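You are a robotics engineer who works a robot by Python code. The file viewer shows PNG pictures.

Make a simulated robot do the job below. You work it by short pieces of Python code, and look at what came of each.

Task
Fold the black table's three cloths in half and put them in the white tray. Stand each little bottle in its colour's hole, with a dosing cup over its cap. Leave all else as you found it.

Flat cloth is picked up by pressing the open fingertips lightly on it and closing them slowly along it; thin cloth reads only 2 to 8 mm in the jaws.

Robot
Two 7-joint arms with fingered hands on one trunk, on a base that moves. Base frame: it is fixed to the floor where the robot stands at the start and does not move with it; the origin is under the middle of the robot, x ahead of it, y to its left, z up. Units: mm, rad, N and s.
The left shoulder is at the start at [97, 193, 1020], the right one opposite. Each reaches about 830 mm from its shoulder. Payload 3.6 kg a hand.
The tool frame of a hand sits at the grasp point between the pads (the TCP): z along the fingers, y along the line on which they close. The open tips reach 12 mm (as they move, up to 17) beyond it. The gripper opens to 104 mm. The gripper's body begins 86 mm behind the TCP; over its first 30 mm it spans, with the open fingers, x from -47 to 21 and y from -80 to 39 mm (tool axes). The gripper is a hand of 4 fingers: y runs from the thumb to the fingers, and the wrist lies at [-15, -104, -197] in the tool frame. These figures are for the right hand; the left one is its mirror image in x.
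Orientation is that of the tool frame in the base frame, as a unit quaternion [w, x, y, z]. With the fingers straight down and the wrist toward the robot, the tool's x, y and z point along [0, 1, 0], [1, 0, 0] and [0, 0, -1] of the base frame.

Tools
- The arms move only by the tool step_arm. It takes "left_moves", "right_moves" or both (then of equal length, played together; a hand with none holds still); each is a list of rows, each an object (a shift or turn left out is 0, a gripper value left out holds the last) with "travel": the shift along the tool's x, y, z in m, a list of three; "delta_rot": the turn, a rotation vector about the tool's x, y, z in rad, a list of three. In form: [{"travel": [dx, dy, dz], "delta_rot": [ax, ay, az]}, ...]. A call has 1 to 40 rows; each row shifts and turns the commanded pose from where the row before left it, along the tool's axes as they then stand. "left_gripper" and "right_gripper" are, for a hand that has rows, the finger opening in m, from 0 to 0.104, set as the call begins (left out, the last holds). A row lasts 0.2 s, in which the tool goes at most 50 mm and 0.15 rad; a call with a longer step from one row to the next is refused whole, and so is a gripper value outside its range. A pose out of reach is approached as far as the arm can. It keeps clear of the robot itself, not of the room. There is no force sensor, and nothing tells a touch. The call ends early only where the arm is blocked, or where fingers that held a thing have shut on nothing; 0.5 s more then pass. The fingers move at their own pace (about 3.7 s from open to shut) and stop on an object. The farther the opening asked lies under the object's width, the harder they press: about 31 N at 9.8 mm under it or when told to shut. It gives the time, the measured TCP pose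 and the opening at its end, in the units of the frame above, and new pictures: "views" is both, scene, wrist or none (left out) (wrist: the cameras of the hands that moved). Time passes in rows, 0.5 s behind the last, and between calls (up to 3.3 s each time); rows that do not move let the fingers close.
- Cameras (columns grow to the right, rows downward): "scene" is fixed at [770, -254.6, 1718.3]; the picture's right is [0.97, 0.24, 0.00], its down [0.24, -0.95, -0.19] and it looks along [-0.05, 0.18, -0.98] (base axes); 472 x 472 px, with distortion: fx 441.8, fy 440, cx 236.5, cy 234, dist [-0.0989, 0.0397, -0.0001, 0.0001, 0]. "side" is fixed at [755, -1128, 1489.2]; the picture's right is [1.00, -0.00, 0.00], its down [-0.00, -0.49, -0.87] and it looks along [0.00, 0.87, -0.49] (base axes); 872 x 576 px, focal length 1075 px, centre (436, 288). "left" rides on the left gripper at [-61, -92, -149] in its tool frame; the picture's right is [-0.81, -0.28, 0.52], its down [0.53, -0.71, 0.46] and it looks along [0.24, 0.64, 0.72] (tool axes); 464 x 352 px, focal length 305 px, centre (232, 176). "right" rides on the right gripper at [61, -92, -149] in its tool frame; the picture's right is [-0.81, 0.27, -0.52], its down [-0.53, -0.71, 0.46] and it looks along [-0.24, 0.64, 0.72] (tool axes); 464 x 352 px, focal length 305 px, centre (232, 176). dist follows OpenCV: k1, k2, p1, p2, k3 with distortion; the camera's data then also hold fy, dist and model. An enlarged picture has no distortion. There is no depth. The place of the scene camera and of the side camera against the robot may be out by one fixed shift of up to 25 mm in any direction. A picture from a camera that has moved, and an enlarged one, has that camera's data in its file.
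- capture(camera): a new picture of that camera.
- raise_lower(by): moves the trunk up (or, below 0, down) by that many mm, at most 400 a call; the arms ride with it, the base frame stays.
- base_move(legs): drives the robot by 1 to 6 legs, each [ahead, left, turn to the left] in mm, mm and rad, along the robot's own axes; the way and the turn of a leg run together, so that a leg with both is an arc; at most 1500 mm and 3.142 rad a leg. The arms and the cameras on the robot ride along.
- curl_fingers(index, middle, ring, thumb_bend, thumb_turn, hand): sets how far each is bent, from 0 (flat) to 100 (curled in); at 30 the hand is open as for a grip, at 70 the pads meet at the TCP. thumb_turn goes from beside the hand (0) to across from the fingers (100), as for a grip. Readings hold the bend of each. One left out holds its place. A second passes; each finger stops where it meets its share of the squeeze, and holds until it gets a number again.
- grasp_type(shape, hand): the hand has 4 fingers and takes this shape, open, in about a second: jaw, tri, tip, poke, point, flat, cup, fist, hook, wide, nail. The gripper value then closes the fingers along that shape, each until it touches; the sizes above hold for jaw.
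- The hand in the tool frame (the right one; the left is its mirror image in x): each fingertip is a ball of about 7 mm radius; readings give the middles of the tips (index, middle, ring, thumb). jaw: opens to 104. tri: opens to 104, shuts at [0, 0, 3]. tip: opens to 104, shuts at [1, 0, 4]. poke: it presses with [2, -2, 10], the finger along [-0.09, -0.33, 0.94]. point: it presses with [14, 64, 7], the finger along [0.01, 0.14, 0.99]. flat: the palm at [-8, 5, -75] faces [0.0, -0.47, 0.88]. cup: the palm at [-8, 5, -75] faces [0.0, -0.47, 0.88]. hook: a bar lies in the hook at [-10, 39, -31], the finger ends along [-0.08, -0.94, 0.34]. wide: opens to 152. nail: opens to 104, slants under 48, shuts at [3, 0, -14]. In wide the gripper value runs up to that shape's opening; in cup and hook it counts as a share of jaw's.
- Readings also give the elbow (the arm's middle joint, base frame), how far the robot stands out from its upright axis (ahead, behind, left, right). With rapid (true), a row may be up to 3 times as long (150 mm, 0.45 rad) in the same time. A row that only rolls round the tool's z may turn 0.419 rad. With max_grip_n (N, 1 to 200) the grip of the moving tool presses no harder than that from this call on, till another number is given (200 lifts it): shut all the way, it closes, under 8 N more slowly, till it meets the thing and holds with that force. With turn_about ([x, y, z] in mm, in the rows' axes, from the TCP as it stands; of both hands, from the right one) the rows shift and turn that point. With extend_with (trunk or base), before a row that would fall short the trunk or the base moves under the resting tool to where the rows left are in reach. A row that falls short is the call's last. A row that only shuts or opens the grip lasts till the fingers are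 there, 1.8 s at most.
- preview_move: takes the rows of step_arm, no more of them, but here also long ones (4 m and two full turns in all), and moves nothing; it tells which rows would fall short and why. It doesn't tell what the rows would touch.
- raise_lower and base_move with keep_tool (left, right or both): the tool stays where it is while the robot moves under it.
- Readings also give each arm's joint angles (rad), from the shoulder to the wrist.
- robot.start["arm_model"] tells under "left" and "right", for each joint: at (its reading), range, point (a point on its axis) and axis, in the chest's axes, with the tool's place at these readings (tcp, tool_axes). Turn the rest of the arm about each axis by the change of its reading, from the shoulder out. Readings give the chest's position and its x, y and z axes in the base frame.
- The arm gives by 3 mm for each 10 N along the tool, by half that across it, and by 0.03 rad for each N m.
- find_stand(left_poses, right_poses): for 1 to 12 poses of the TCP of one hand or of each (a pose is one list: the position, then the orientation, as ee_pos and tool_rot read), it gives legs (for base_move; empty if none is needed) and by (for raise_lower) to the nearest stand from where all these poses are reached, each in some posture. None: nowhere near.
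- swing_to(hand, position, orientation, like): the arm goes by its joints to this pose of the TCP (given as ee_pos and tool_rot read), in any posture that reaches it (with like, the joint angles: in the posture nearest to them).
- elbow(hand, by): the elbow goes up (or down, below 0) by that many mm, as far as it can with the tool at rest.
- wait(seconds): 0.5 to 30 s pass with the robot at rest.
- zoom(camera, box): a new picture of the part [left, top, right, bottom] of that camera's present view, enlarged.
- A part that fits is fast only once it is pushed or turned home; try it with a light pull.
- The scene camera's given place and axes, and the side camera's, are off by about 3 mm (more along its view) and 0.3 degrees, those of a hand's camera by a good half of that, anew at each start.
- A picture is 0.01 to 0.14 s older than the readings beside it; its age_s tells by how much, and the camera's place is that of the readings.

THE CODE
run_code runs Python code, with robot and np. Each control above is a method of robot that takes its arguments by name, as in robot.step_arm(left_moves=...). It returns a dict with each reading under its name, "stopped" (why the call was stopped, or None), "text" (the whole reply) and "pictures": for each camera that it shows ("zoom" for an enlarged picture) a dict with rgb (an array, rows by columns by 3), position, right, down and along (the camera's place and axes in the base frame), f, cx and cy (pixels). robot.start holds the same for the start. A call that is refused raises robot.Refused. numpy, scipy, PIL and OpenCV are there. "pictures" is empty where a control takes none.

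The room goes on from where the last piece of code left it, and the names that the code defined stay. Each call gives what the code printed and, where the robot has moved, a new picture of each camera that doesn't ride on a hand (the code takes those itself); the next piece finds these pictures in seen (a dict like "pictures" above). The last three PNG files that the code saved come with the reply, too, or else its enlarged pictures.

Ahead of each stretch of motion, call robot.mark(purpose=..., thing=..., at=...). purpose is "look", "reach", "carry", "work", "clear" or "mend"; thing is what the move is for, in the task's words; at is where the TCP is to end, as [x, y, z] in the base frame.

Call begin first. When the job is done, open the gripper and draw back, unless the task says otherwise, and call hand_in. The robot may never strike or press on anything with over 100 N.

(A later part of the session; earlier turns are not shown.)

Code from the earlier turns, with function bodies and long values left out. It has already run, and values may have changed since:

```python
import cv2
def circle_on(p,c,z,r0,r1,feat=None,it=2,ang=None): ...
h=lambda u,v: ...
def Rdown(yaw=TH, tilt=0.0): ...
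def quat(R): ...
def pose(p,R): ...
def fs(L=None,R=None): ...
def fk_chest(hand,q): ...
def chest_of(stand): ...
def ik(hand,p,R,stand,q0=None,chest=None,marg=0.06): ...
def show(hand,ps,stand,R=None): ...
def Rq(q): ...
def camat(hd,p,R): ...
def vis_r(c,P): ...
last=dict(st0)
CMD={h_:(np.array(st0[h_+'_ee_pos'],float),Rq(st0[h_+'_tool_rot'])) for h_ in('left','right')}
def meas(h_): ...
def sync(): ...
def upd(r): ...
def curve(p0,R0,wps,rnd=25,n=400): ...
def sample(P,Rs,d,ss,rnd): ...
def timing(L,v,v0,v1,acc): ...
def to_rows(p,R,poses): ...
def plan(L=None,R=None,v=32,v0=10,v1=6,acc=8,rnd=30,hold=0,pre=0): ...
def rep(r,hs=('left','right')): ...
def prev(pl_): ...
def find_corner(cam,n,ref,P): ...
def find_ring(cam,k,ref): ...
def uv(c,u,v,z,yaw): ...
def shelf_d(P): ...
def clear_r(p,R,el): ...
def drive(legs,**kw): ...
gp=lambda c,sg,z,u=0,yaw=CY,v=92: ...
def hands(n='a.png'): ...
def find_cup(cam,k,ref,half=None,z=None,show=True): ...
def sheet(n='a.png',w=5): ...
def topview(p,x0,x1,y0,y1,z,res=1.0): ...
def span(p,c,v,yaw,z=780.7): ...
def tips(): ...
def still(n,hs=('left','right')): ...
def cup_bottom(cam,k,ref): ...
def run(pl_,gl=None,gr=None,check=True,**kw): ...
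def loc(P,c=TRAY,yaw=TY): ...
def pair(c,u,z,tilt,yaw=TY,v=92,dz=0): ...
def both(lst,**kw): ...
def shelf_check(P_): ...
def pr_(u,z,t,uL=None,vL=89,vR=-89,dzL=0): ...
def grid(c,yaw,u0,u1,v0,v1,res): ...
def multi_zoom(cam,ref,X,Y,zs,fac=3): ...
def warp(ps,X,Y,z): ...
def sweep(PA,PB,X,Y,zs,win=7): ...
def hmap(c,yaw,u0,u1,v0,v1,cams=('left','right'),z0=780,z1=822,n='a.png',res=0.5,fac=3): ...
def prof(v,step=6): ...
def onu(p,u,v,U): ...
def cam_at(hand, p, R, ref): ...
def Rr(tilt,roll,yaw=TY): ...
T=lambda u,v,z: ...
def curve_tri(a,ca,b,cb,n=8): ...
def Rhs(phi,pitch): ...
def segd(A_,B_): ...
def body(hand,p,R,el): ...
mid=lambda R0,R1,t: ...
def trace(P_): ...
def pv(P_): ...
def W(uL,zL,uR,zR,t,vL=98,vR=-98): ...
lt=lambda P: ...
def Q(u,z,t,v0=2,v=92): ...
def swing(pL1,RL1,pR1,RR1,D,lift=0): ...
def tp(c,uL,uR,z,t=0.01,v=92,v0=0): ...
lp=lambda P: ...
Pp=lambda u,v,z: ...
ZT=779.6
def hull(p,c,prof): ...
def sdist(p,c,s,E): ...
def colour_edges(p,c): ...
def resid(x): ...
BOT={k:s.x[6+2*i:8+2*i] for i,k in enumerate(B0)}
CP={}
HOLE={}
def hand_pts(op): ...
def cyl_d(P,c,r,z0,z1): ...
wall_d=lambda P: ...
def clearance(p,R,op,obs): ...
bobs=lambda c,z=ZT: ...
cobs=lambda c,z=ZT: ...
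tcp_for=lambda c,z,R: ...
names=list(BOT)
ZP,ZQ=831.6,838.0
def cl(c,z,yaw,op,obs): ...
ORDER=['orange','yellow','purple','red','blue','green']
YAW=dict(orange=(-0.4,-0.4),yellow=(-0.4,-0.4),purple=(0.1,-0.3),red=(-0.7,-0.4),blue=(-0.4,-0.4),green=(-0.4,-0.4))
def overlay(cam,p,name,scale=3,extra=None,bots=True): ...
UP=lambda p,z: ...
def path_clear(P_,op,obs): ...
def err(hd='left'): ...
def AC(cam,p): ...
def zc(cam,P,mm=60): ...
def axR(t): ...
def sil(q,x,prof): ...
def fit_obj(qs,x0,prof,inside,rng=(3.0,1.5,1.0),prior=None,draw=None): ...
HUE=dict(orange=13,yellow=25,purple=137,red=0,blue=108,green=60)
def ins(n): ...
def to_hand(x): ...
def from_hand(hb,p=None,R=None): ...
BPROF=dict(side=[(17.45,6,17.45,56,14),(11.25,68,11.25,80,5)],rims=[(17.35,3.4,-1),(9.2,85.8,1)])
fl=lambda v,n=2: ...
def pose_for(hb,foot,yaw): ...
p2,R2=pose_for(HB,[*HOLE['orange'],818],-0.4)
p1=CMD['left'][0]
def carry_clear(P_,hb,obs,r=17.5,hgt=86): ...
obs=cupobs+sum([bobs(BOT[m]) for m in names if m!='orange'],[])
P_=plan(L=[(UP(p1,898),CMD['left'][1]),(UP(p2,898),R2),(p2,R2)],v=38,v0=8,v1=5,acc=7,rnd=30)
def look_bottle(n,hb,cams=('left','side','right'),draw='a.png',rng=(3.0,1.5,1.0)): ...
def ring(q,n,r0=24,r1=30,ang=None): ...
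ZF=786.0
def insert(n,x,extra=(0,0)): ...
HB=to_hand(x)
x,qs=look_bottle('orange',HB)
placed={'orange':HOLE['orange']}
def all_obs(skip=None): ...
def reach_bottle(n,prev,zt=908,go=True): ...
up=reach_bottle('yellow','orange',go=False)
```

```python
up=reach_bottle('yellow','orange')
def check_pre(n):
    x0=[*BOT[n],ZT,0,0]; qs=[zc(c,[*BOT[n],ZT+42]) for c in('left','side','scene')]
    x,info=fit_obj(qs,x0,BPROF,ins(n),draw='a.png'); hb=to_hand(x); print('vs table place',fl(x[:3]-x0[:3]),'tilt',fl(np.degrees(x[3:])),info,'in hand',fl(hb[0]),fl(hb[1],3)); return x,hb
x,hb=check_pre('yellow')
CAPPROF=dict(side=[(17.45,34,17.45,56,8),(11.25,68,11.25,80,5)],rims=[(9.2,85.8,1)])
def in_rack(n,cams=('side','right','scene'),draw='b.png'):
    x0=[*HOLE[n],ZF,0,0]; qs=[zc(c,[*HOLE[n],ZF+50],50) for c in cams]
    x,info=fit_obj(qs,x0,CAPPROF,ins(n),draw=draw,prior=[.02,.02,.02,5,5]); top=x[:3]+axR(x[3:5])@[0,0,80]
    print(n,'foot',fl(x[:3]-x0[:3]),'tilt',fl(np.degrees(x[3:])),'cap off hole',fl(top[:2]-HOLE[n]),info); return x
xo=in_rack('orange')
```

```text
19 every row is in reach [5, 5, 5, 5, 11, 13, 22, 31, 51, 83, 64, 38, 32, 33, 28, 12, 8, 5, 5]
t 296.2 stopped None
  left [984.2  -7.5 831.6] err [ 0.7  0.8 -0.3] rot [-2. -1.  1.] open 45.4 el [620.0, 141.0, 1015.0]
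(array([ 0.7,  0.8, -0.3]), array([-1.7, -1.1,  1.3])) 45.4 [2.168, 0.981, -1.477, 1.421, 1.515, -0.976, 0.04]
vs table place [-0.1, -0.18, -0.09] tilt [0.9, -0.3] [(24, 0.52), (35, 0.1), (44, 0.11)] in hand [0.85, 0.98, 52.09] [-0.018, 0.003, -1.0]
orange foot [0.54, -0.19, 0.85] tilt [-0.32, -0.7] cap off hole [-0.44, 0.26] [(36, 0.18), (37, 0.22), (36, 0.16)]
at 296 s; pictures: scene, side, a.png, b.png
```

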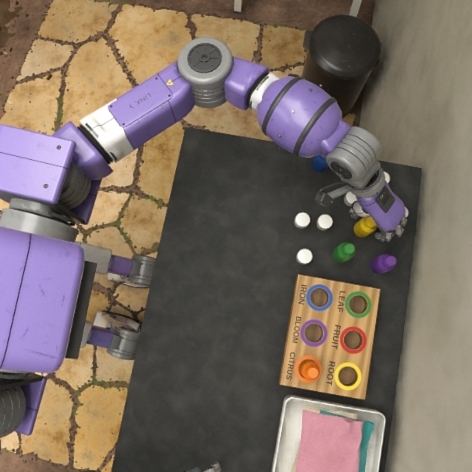

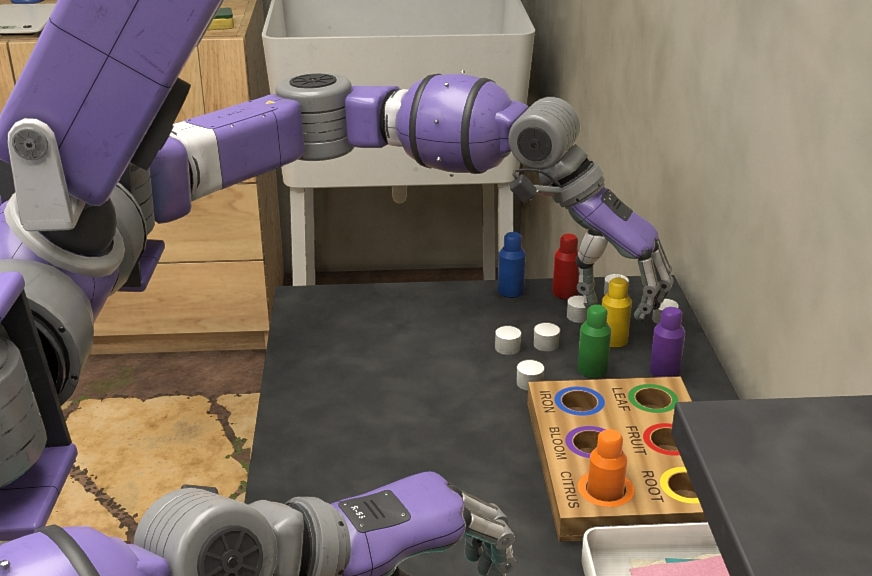

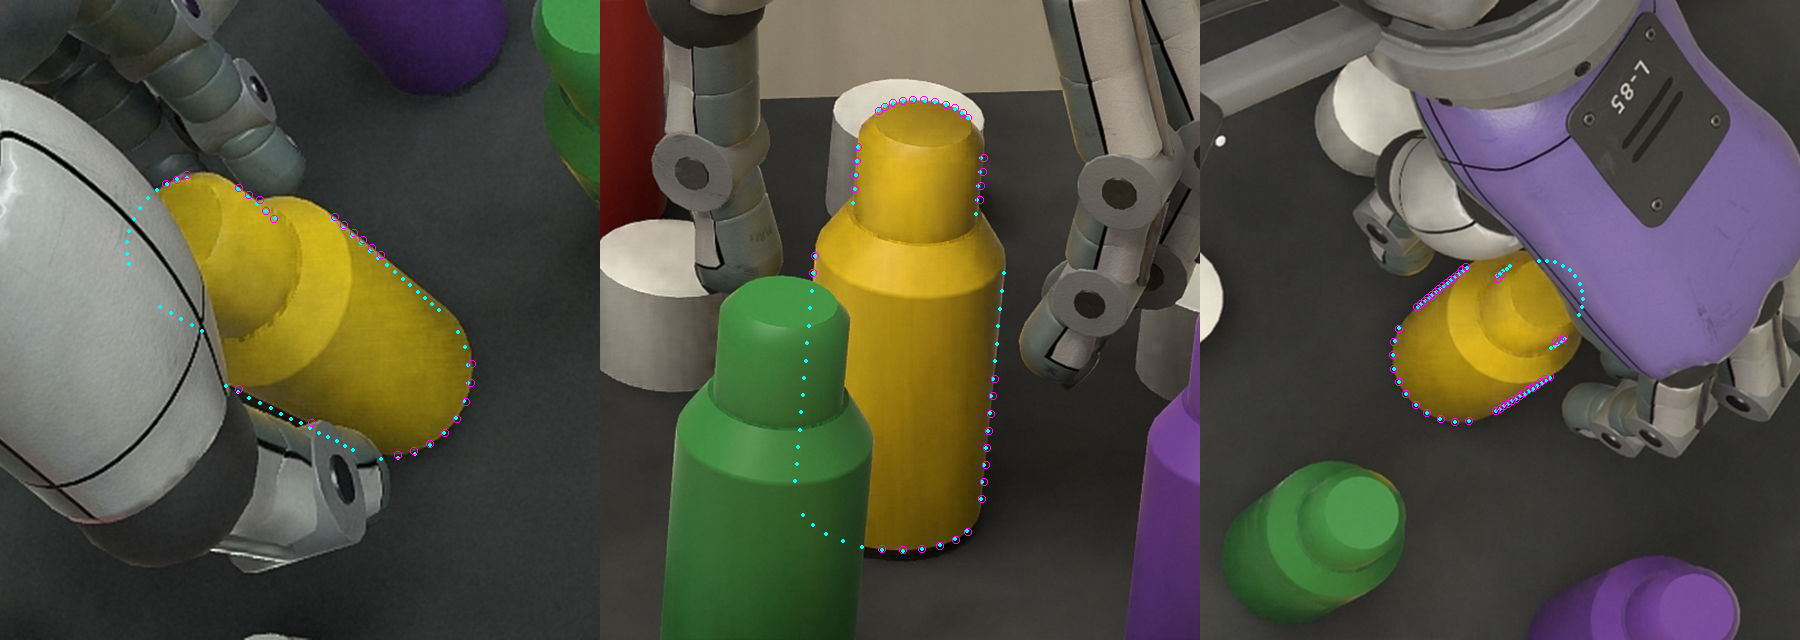

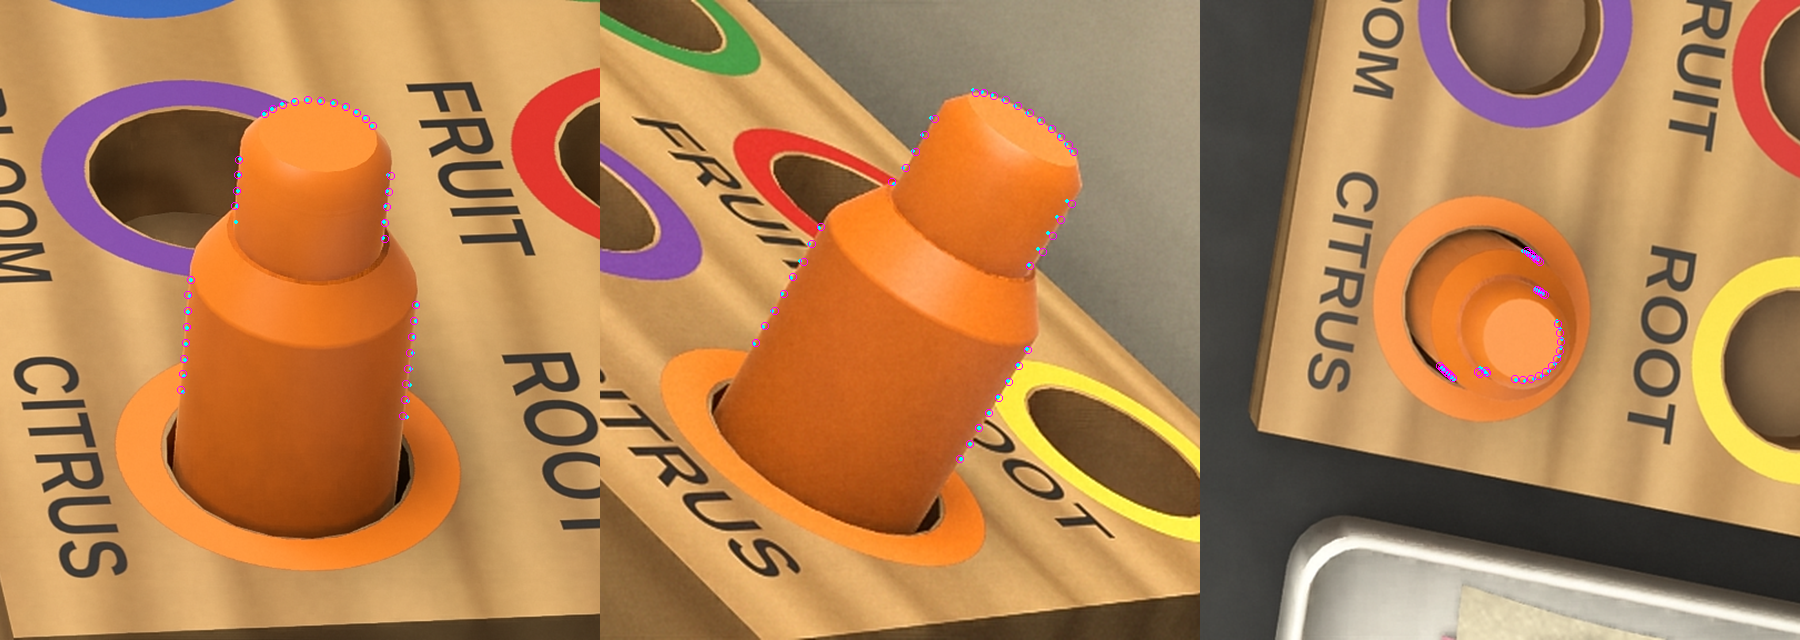

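```python
ZF=786.5
def grip_bottle(n):
    r=run(still(2,('left',)),gl=24,max_grip_n=10,quiet=True); print('gripped',last['left_opening'],last['left_fingertips'],err())
    assert 25.5<last['left_opening']<32
    p,R=meas('left'); return np.array([0.9,1.4,p[2]-ZT]),R.T@np.array([0,0,1.])
def carry_plan(n,hb,zt,via=None):
    p1,R1=CMD['left']; p2,R2=pose_for(hb,[*HOLE[n],818.5],YAW[n][1]); p2=p2-[0.3,0.4,0]
    w=[(UP(p1,zt),R1)]+([(UP(via,zt),mid(R1,R2,0.5))] if via is not None else [])+[(UP(p2,zt),R2),(p2,R2)]
    P_=plan(L=w,v=38,v0=8,v1=5,acc=7,rnd=26)
    o=all_obs(n); print(len(P_['left']),pv(P_),'\n bottle',carry_clear(P_,hb,o),'\n hand',path_clear(P_,31,o)); return P_
def carry_go(n,hb,P_,cams=('left','side','right')):
    robot.mark(purpose='carry',thing=n+' little bottle',at=UP(P_['left'][-1][0],839).round().tolist())
    r=run(P_); print(err(),last['left_fingertips'],last['left_opening'])
    x,qs=look_bottle(n,hb,cams)
    for c,q in zip(cams,qs): print(c,ring(q,n))
    return x
HB=grip_bottle('yellow'); P_=carry_plan('yellow',HB,934)
assert min(carry_clear(P_,HB,all_obs('yellow')))>=10
x=carry_go('yellow',HB,P_)
```

```text
gripped 30.1 [[-6.6, 21.6, 4.0], [10.6, 20.9, 3.0], [28.4, 17.4, 0.9], [0.2, -21.0, 2.3]] (array([ 0.7,  0.4, -0.1]), array([-1.7, -1.1,  1.3]))
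17 every row is in reach 
 bottle [37, 37, 37, 37, 38, 25, 19, 21, 37, 66, 86, 63, 51, 46, 44, 44, 44] 
 hand [31, 33, 37, 43, 55, 60, 58, 58, 57, 56, 55, 54, 54, 52, 41, 35, 34]
t 301.4 stopped None
  left [1008.4 -313.6  870.5] err [ 0.4  0.1 -0.2] rot [-0. -0.  1.] open 29.4 el [729.0, -40.0, 1048.0]
(array([ 0.4,  0.1, -0.2]), array([-0. , -0. ,  1.3])) [[-5.9, 21.6, 4.4], [10.6, 20.9, 3.0], [27.7, 15.1, -1.0], [-0.9, -21.8, 3.0]] 29.4
moved in hand [-1.07, -0.78, 0.13] tilt [0.41, -0.13] [(26, 0.15), (20, 0.09), (52, 0.11)] | off hole [-0.98, -1.1] foot z 818.4
left ([0.81, -0.79], 27.0, 0.04)
side ([-0.12, 0.07], 26.9, 0.18)
right ([0.58, -0.28], 27.0, 0.15)
at 301 s; pictures: scene, side, a.png
```

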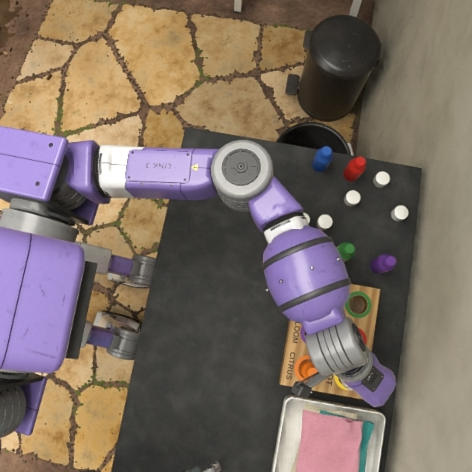

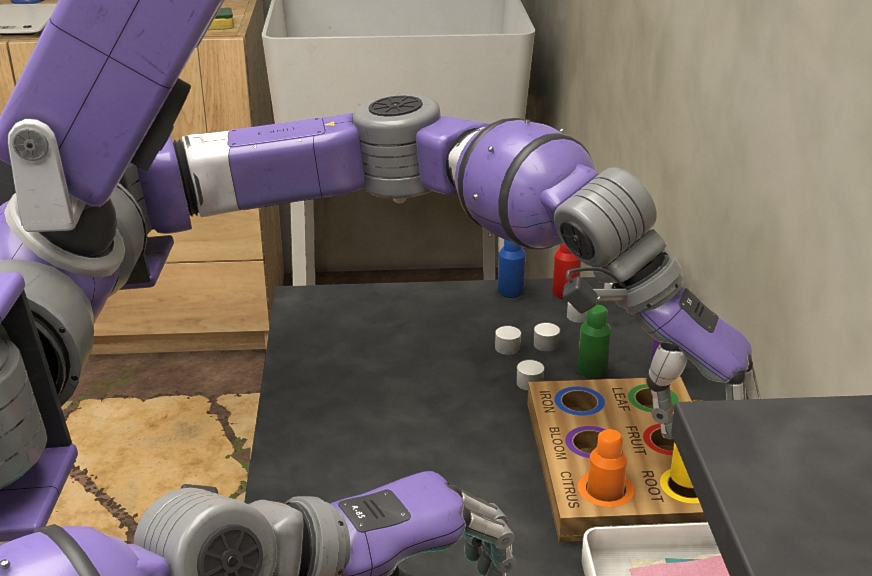

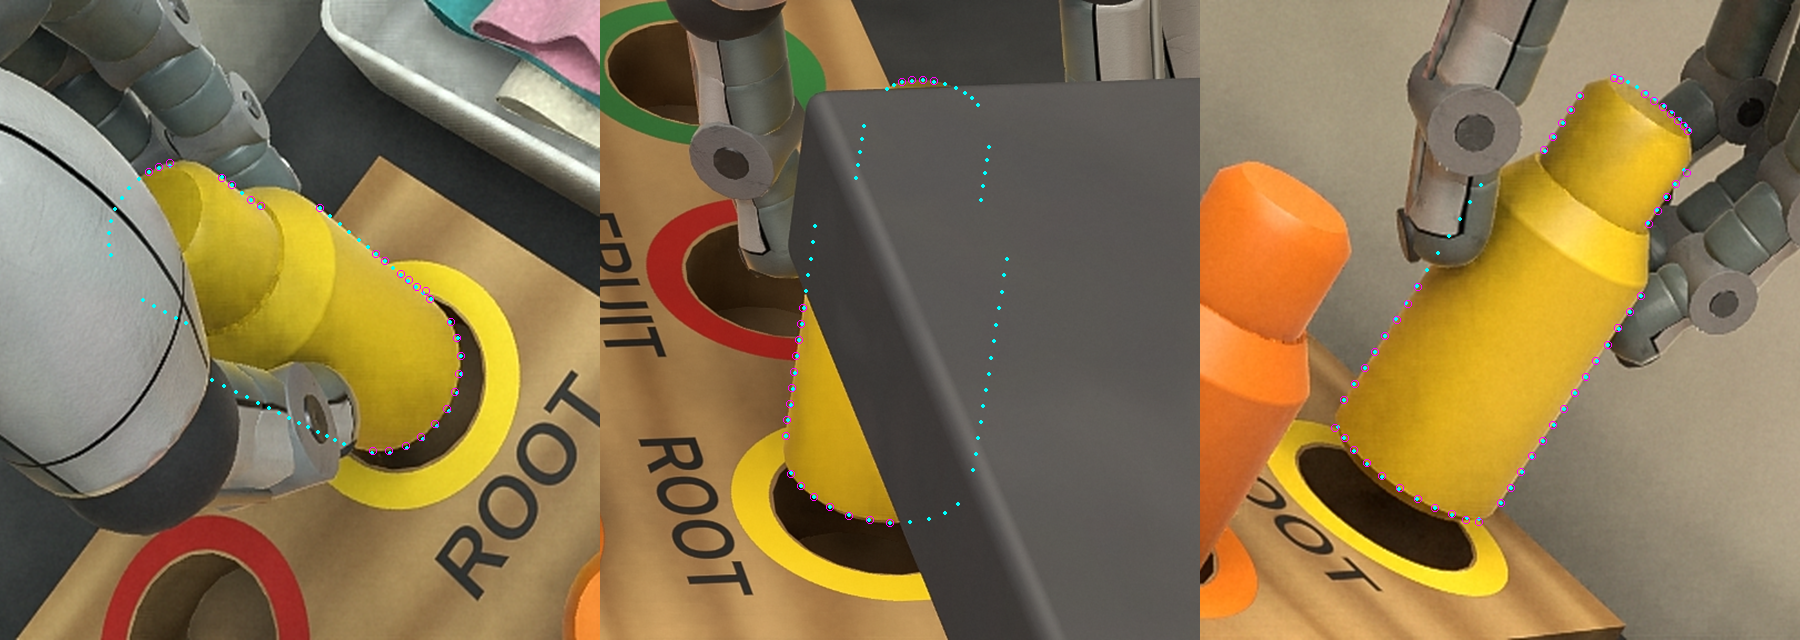

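```python
HB=to_hand(x); print(fl(HB[0]),fl(HB[1],3))
r=insert('yellow',x,(0.2,-0.2))
x,qs=look_bottle('yellow',HB)
placed['yellow']=HOLE['yellow']
up=reach_bottle('purple','yellow',go=False)
# room at the purple bottle for several turns of the hand
for y in (0.4,0.3,0.2,0.1,0,-0.2,-0.4,-0.6,-0.8,-1.0,-1.2):
    R=Rdown(y,0); g=tcp_for(BOT['purple'],ZP,R); H=hand_pts(46); Pw=H[:,:3]@R.T+g
    print(y,round(cl(BOT['purple'],ZP,y,46,all_obs('purple'))),round((wall_d(Pw)-H[:,3]).min()))
```

```text
[-0.23, 0.72, 52.07] [-0.009, 0.002, -1.0]
t 302.9 stopped None
  left [1009.7 -313.   839.5] err [ 0.5 -0.2  0.5] rot [-2. -1.  1.] open 29.4 el [730.0, -39.0, 1031.0]
(array([ 0.5, -0.2,  0.5]), array([-1.7, -1.1,  1.3])) [[-5.9, 21.6, 4.4], [10.8, 19.9, 2.6], [27.7, 15.1, -1.0], [-0.9, -21.8, 3.0]] 29.4
moved in hand [-0.49, -0.09, -0.31] tilt [0.0, 0.54] [(26, 0.11), (12, 0.12), (35, 0.1)] | off hole [-0.11, -0.67] foot z 787.1
17 every row is in reach [5, 5, 5, 5, 11, 12, 22, 31, 34, 29, 23, 18, 14, 11, 7, 5, 5]
0.4 18 18
0.3 16 16
0.2 14 14
0.1 13 13
0 12 12
-0.2 10 10
-0.4 8 8
-0.6 8 8
-0.8 10 10
-1.0 14 14
-1.2 20 20
at 303 s; pictures: scene, side, a.png
```

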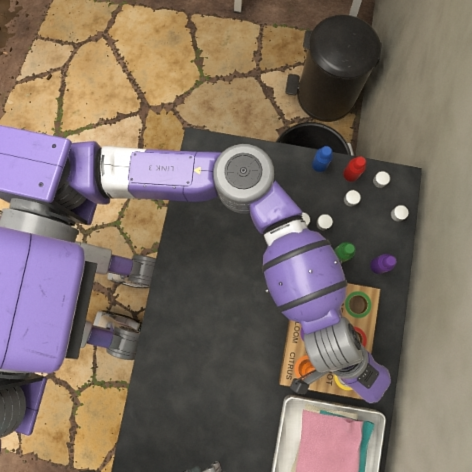

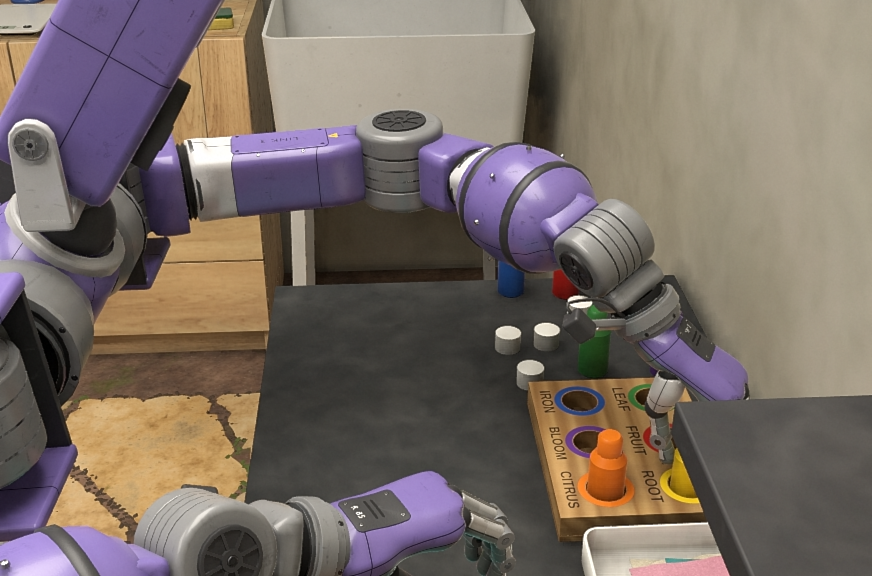

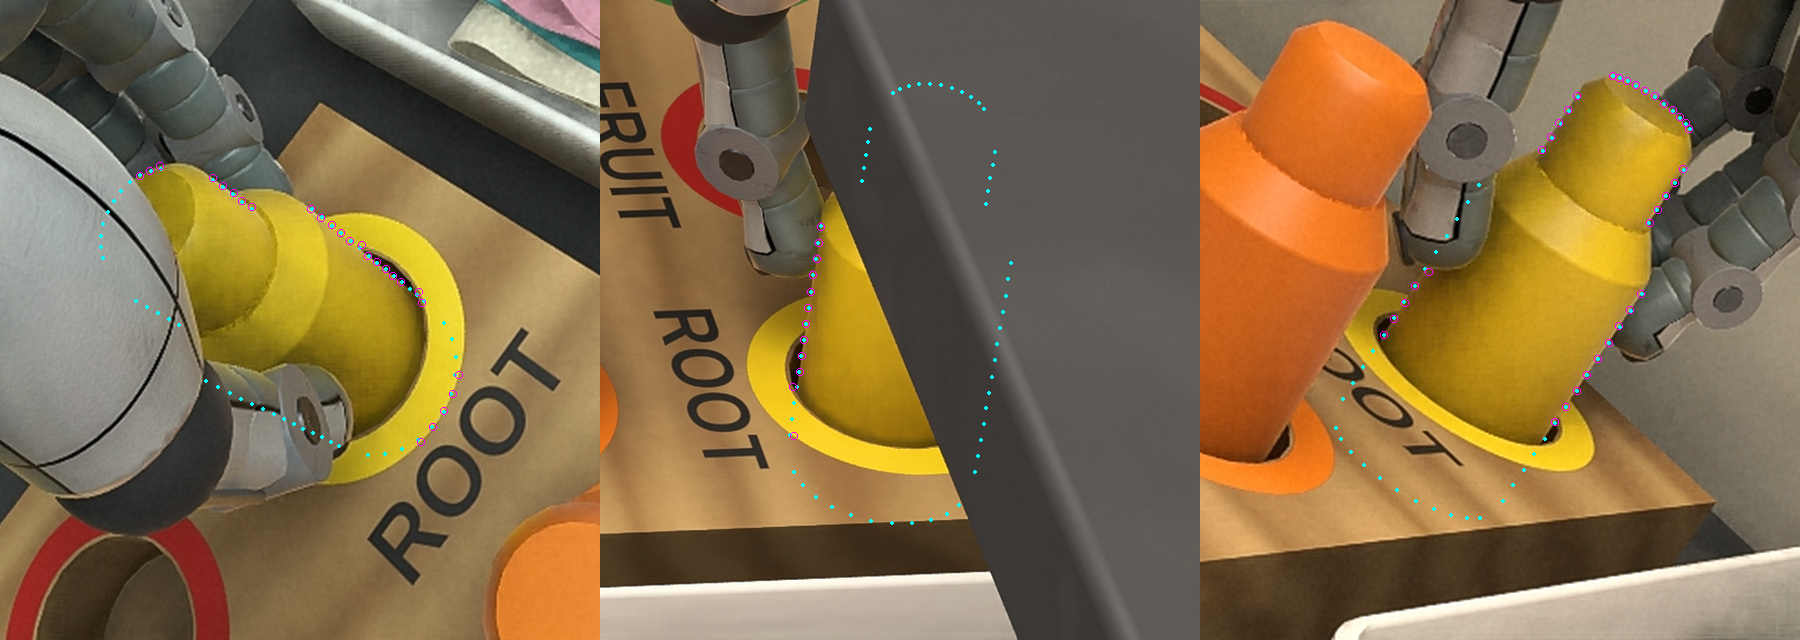

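```python
OFF=np.array([1.0,1.0,0]); YAW['purple']=(0.15,-0.3)
up=reach_bottle('purple','yellow')
x,hb=check_pre('purple'); xy_=in_rack('yellow')
```

```text
17 every row is in reach [5, 5, 5, 5, 11, 12, 22, 32, 34, 29, 23, 18, 15, 12, 7, 5, 5]
t 307.7 stopped None
  left [1033.9  -77.8  831.1] err [ 0.2  0.4 -0.8] rot [3. 3. 0.] open 45.8 el [683.0, 73.0, 1032.0]
(array([ 0.2,  0.4, -0.8]), array([2.6, 3. , 0.1])) 45.8 [2.26, 0.686, -1.625, 1.347, 1.108, -1.129, 0.922]
vs table place [0.19, 0.21, -1.37] tilt [0.36, -0.06] [(31, 0.08), (15, 0.12), (18, 0.06)] in hand [1.13, 1.62, 52.87] [-0.003, -0.005, -1.0]
yellow foot [2.33, 0.28, 0.49] tilt [0.24, -1.41] cap off hole [0.36, -0.05] [(5, 0.82), (37, 0.07), (32, 0.18)]
at 308 s; pictures: scene, side, a.png, b.png
```

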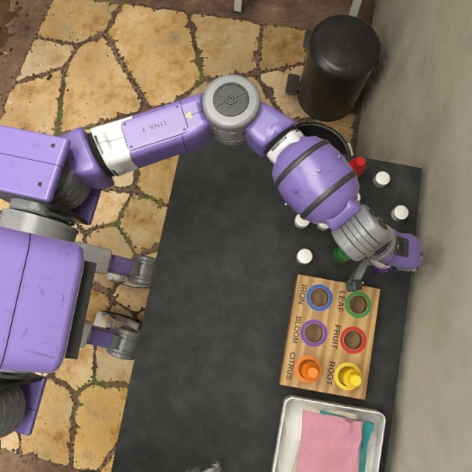

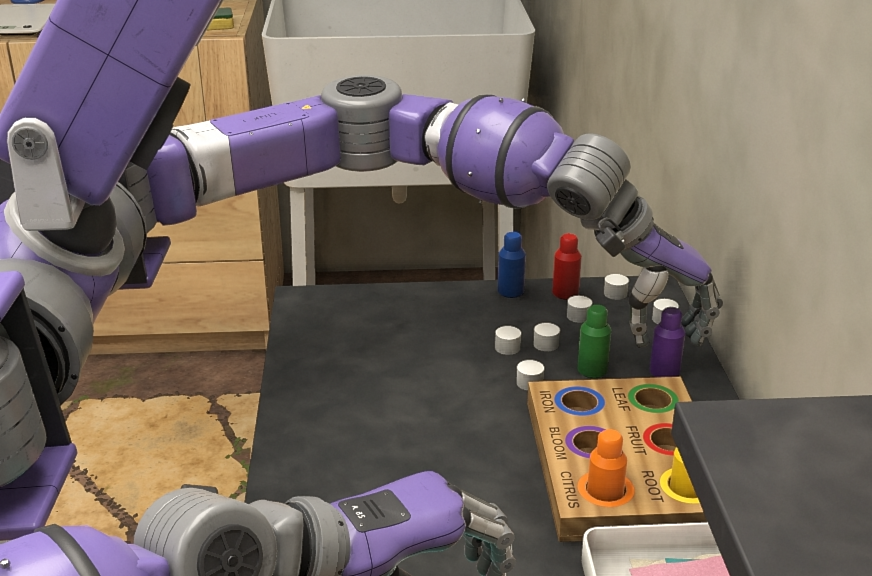

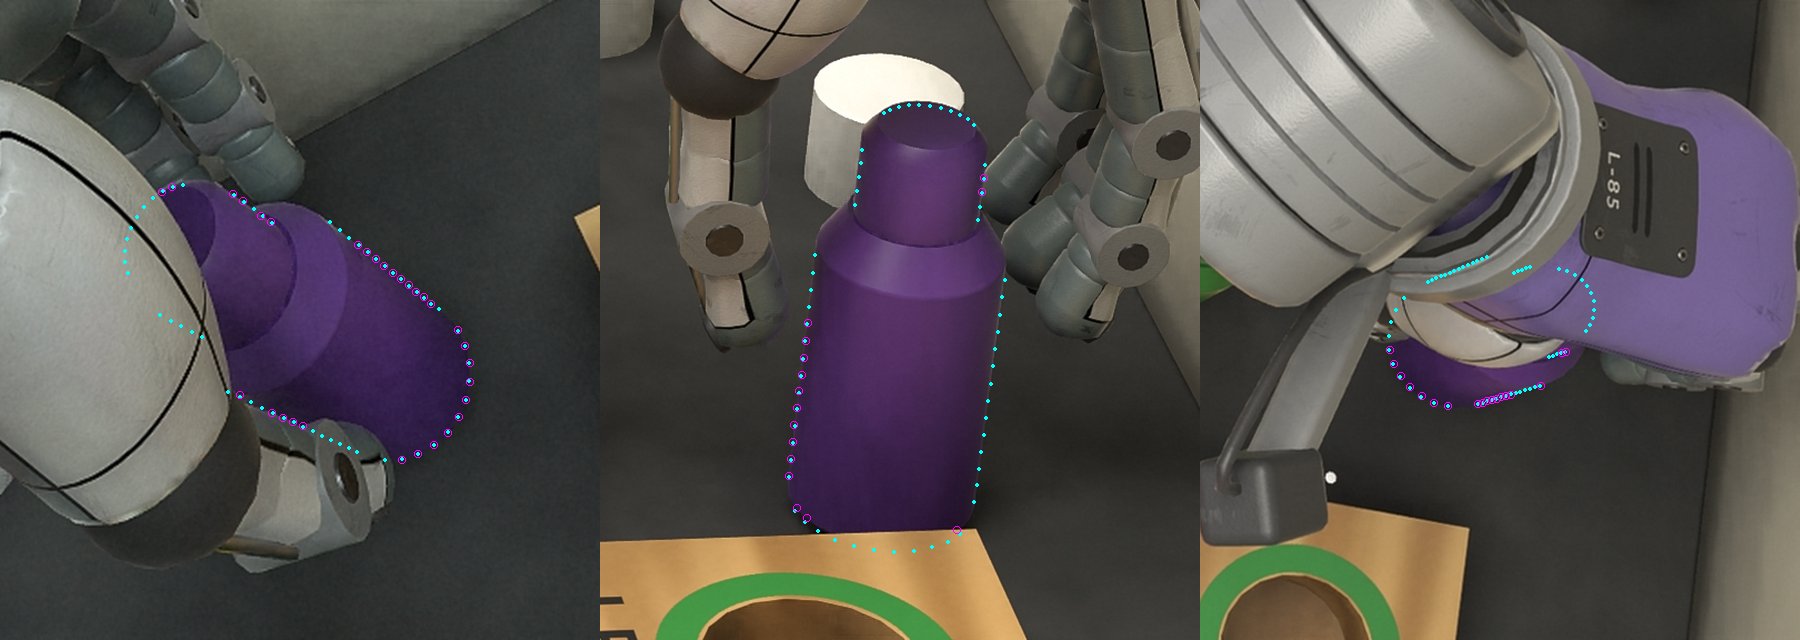

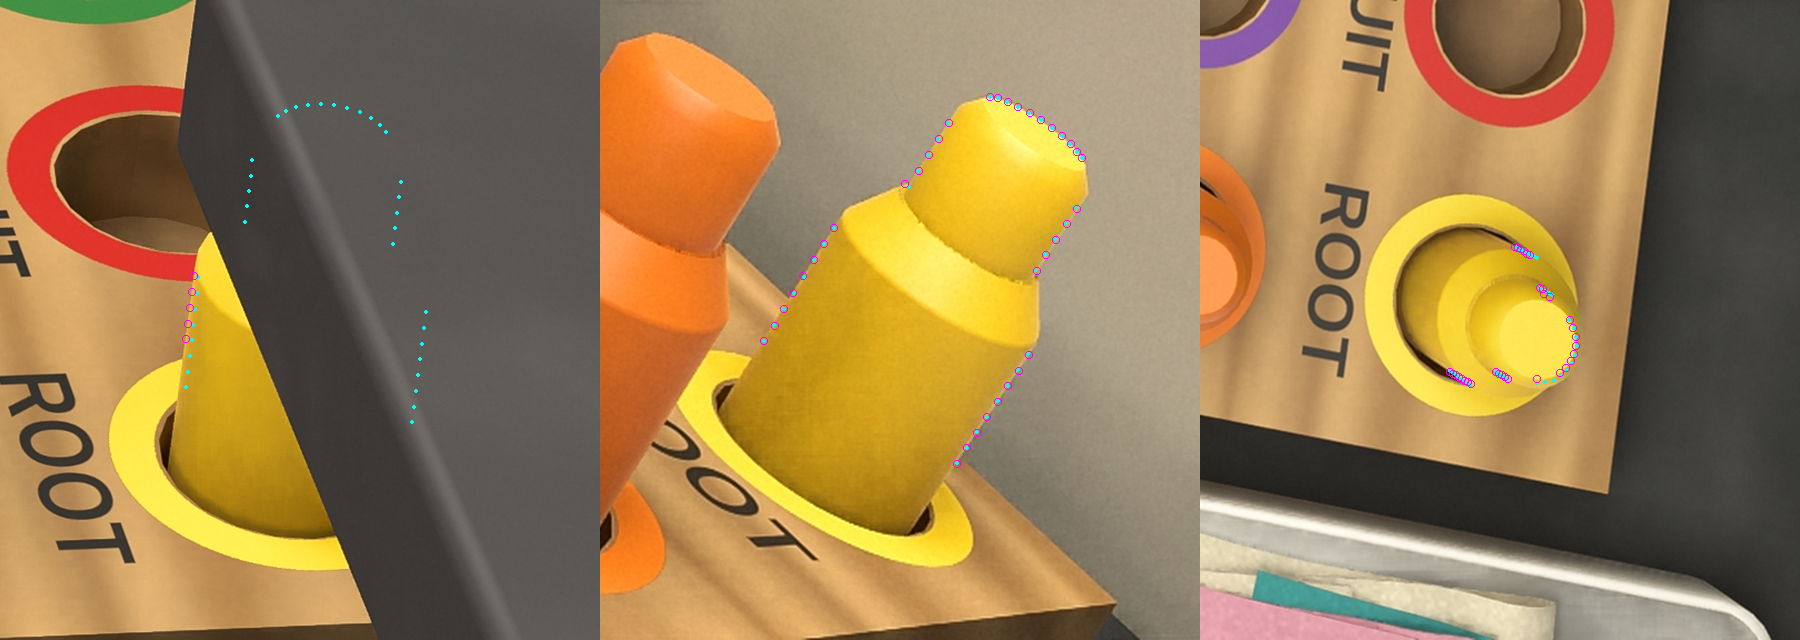

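```python
def ins(n):
    def f(c):
        hh,ss,vv=cv2.cvtColor(np.uint8([[np.clip(c,0,255)]]),cv2.COLOR_RGB2HSV)[0,0].astype(int)
        return abs((hh-HUE[n]+90)%180-90)<(22 if n in('green','purple','blue') else 9) and ss>(70 if n in('green','purple','blue') else 135)
    return f
def grip_bottle(n):
    r=run(still(2,('left',)),gl=24,max_grip_n=10,quiet=True); print('gripped',last['left_opening'],last['left_fingertips'],err())
    assert 25.5<last['left_opening']<32
    p,R=meas('left'); return np.array([0.3,1.0,p[2]-ZT]),R.T@np.array([0,0,1.])
HB=grip_bottle('purple'); P_=carry_plan('purple',HB,896)
assert min(carry_clear(P_,HB,all_obs('purple')))>=10 and min(path_clear(P_,31,all_obs('purple')))>=10
x=carry_go('purple',HB,P_)
```

```text
gripped 28.2 [[-6.7, 21.4, 3.9], [10.5, 19.7, 3.2], [27.5, 16.0, 1.1], [-0.2, -23.4, 2.3]] (array([ 0.2,  0.3, -0.4]), array([ 2.8,  0.2, -1.4]))
12 every row is in reach 
 bottle [48, 48, 48, 45, 38, 38, 48, 71, 55, 38, 36, 36] 
 hand [21, 21, 21, 22, 29, 45, 62, 82, 66, 45, 41, 39]
t 312.1 stopped None
  left [ 925.2 -246.4  870.2] err [ 0.4 -0.1 -0.2] rot [ 6. -0. -1.] open 27.8 el [693.0, 53.0, 1056.0]
(array([ 0.4, -0.1, -0.2]), array([ 5.8, -0.2, -1. ])) [[-6.7, 21.4, 3.9], [10.5, 19.7, 3.2], [27.5, 16.0, 1.1], [-0.2, -22.6, 3.2]] 27.8
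moved in hand [0.23, 1.84, 0.13] tilt [1.54, -0.5] [(22, 0.14), (35, 0.09), (19, 0.18)] | off hole [0.33, 1.65] foot z 818.4
left ([0.37, -0.72], 27.0, 0.04)
side ([-0.01, 0.02], 27.0, 0.6)
right ([0.88, 0.14], 27.1, 0.09)
at 312 s; pictures: scene, side, a.png
```

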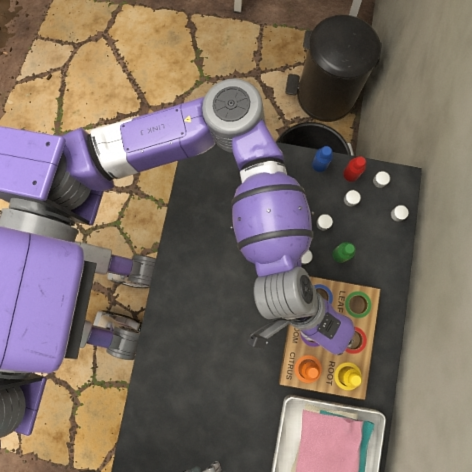

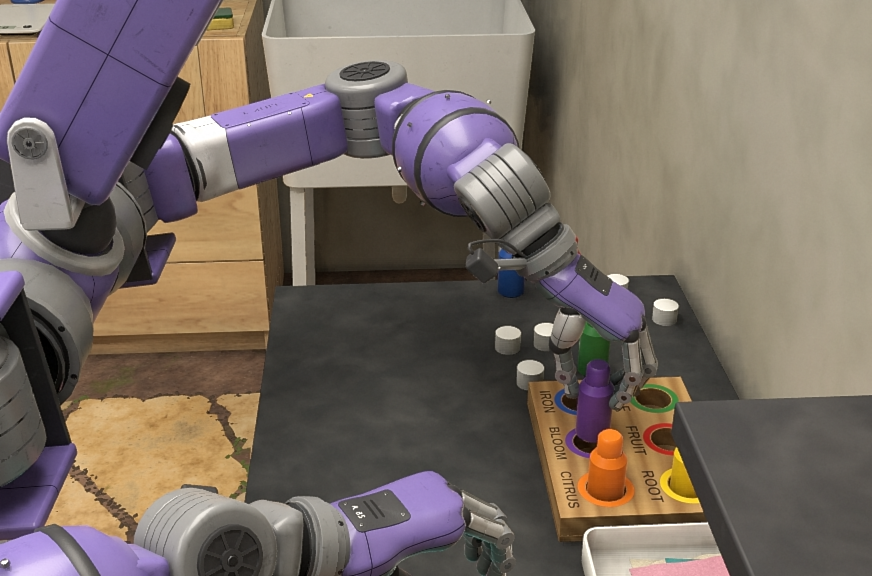

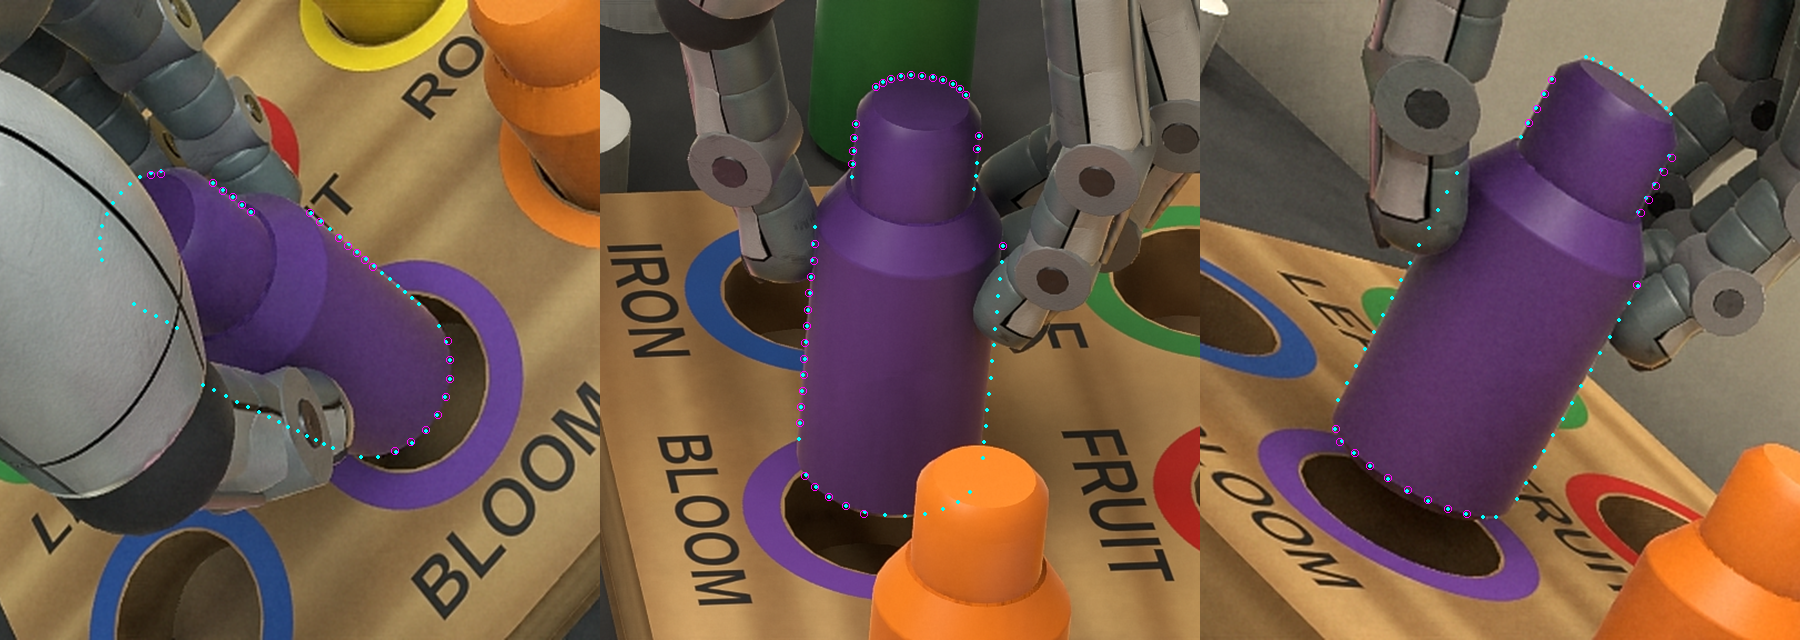

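```python
def insert(n,x,extra=(0.3,-0.2),bias=np.radians([0.4,-0.3])):
    p,R=CMD['left']; foot=x[:3]+(p-meas('left')[0]); d=np.r_[HOLE[n]-x[:2]+extra,0]; dz=ZF+0.3-x[2]
    Q=axR(-(x[3:5]-bias)); poses=[]
    for t in (0.1,0.28,0.5,0.73,0.91,1.0):
        poses.append((foot+Q@(p-foot)+d+[0,0,dz*t],Q@R))
    r=run({'left':poses}); print(err(),last['left_fingertips'],last['left_opening']); return r
HB=to_hand(x); print(fl(HB[0]),fl(HB[1],3))
r=insert('purple',x)
x,qs=look_bottle('purple',HB)
placed['purple']=HOLE['purple']
for y in (-0.4,-0.6,-0.7,-0.8,-0.9): print(y,round(cl(BOT['red'],ZP,y,46,all_obs('red'))))
YAW['red']=(-0.8,-0.5); up=reach_bottle('red','purple',go=False)
```

```text
[2.12, 0.68, 51.79] [-0.02, -0.002, -1.0]
t 313.7 stopped None
  left [ 925.3 -246.9  839.3] err [0.3 0.2 0.5] rot [ 2.  1. -1.] open 28.2 el [693.0, 56.0, 1040.0]
(array([0.3, 0.2, 0.5]), array([ 2. ,  1.2, -1. ])) [[-6.0, 21.8, 4.0], [10.5, 19.7, 3.2], [27.5, 16.0, 1.1], [-1.2, -23.3, 3.7]] 28.2
moved in hand [-1.05, -1.29, 0.04] tilt [-0.34, 0.4] [(15, 0.18), (23, 0.09), (6, 0.16)] | off hole [-0.88, -1.37] foot z 787.5
-0.4 11
-0.6 16
-0.7 20
-0.8 23
-0.9 22
20 every row is in reach [6, 6, 6, 6, 12, 13, 22, 29, 45, 43, 31, 31, 32, 52, 36, 30, 14, 10, 5, 5]
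at 314 s; pictures: scene, side, a.png
```

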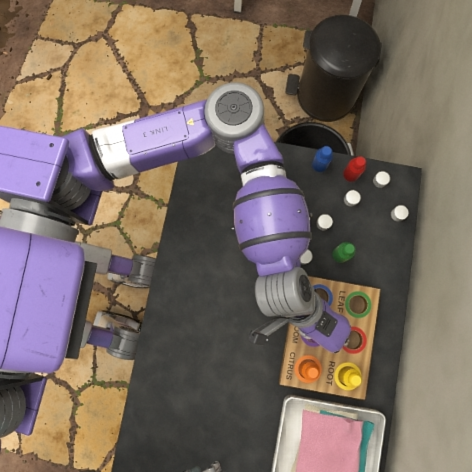

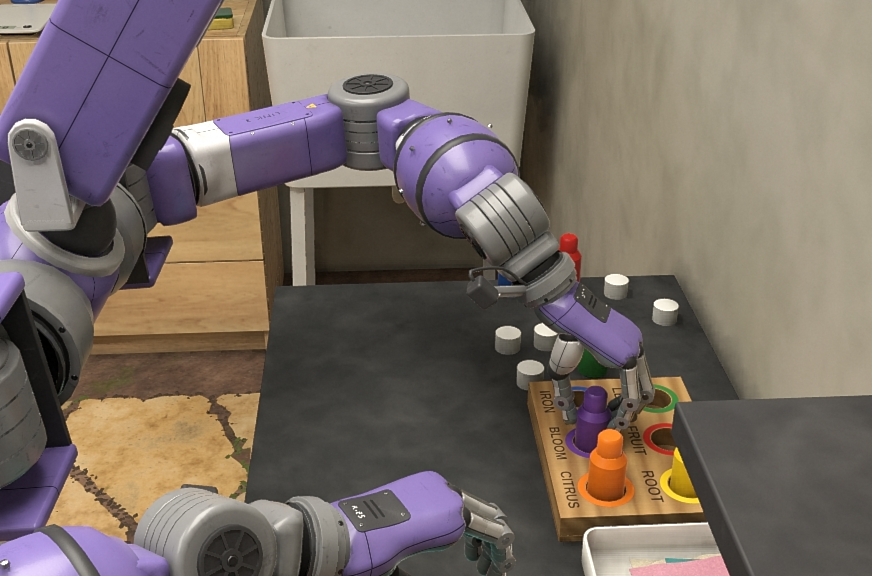

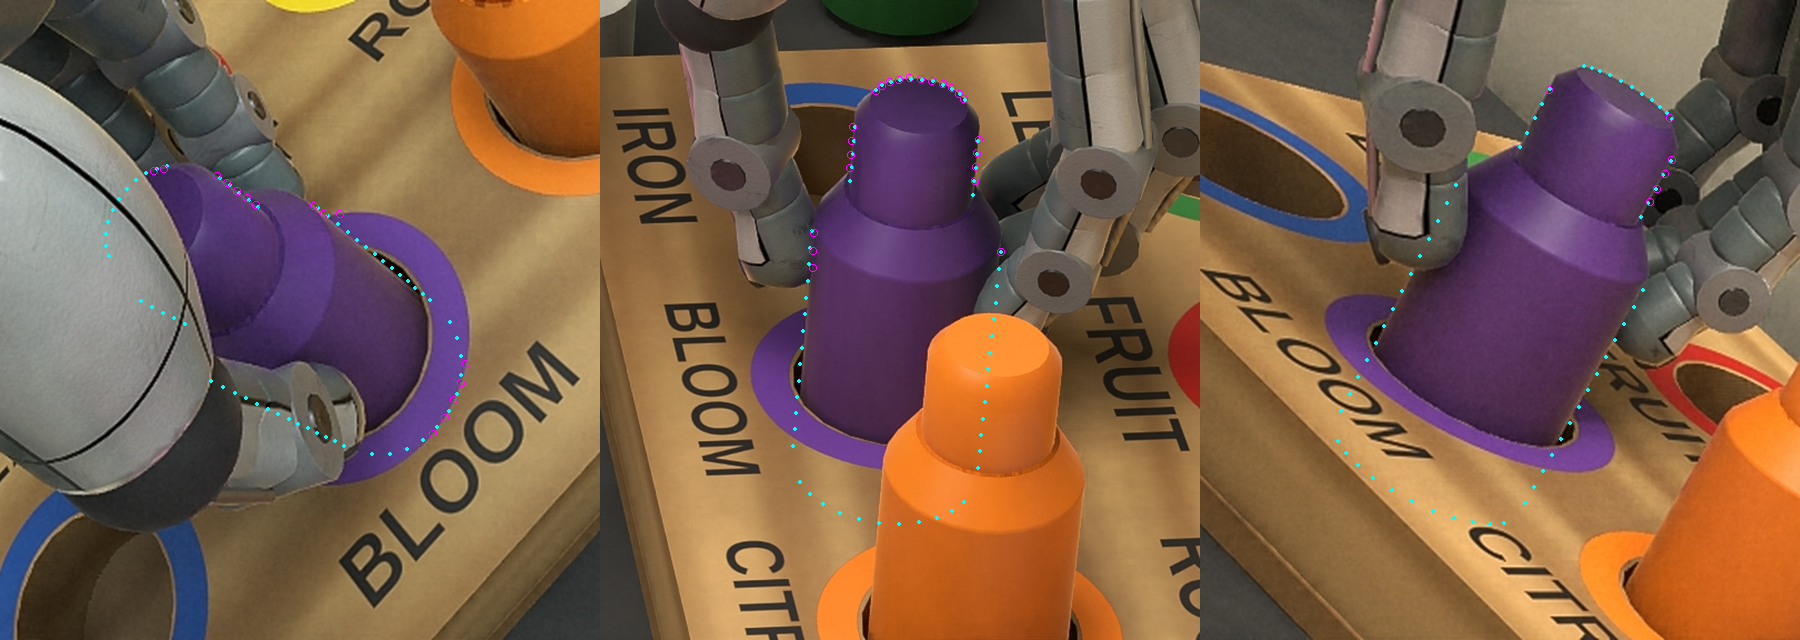

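```python
up=reach_bottle('red','purple')
x,hb=check_pre('red'); xp=in_rack('purple')
```

```text
20 every row is in reach [6, 6, 6, 6, 12, 13, 22, 29, 45, 43, 31, 31, 32, 52, 36, 30, 14, 10, 5, 5]
t 319.1 stopped None
  left [938.3 110.2 831.8] err [ 0.4  0.5 -0.1] rot [-3.  1.  2.] open 45.8 el [589.0, 163.0, 1012.0]
(array([ 0.4,  0.5, -0.1]), array([-2.6,  1.1,  2.5])) 45.8 [2.126, 1.1, -1.396, 1.096, 1.981, -1.204, -0.887]
vs table place [0.12, -0.37, 0.32] tilt [1.39, -0.46] [(27, 0.41), (48, 0.11), (43, 0.11)] in hand [1.02, 1.29, 51.88] [-0.025, 0.013, -1.0]
purple foot [0.34, 1.36, 0.79] tilt [1.36, -0.52] cap off hole [-0.38, -0.54] [(23, 0.06), (24, 0.09), (22, 0.21)]
at 319 s; pictures: scene, side, a.png, b.png
```

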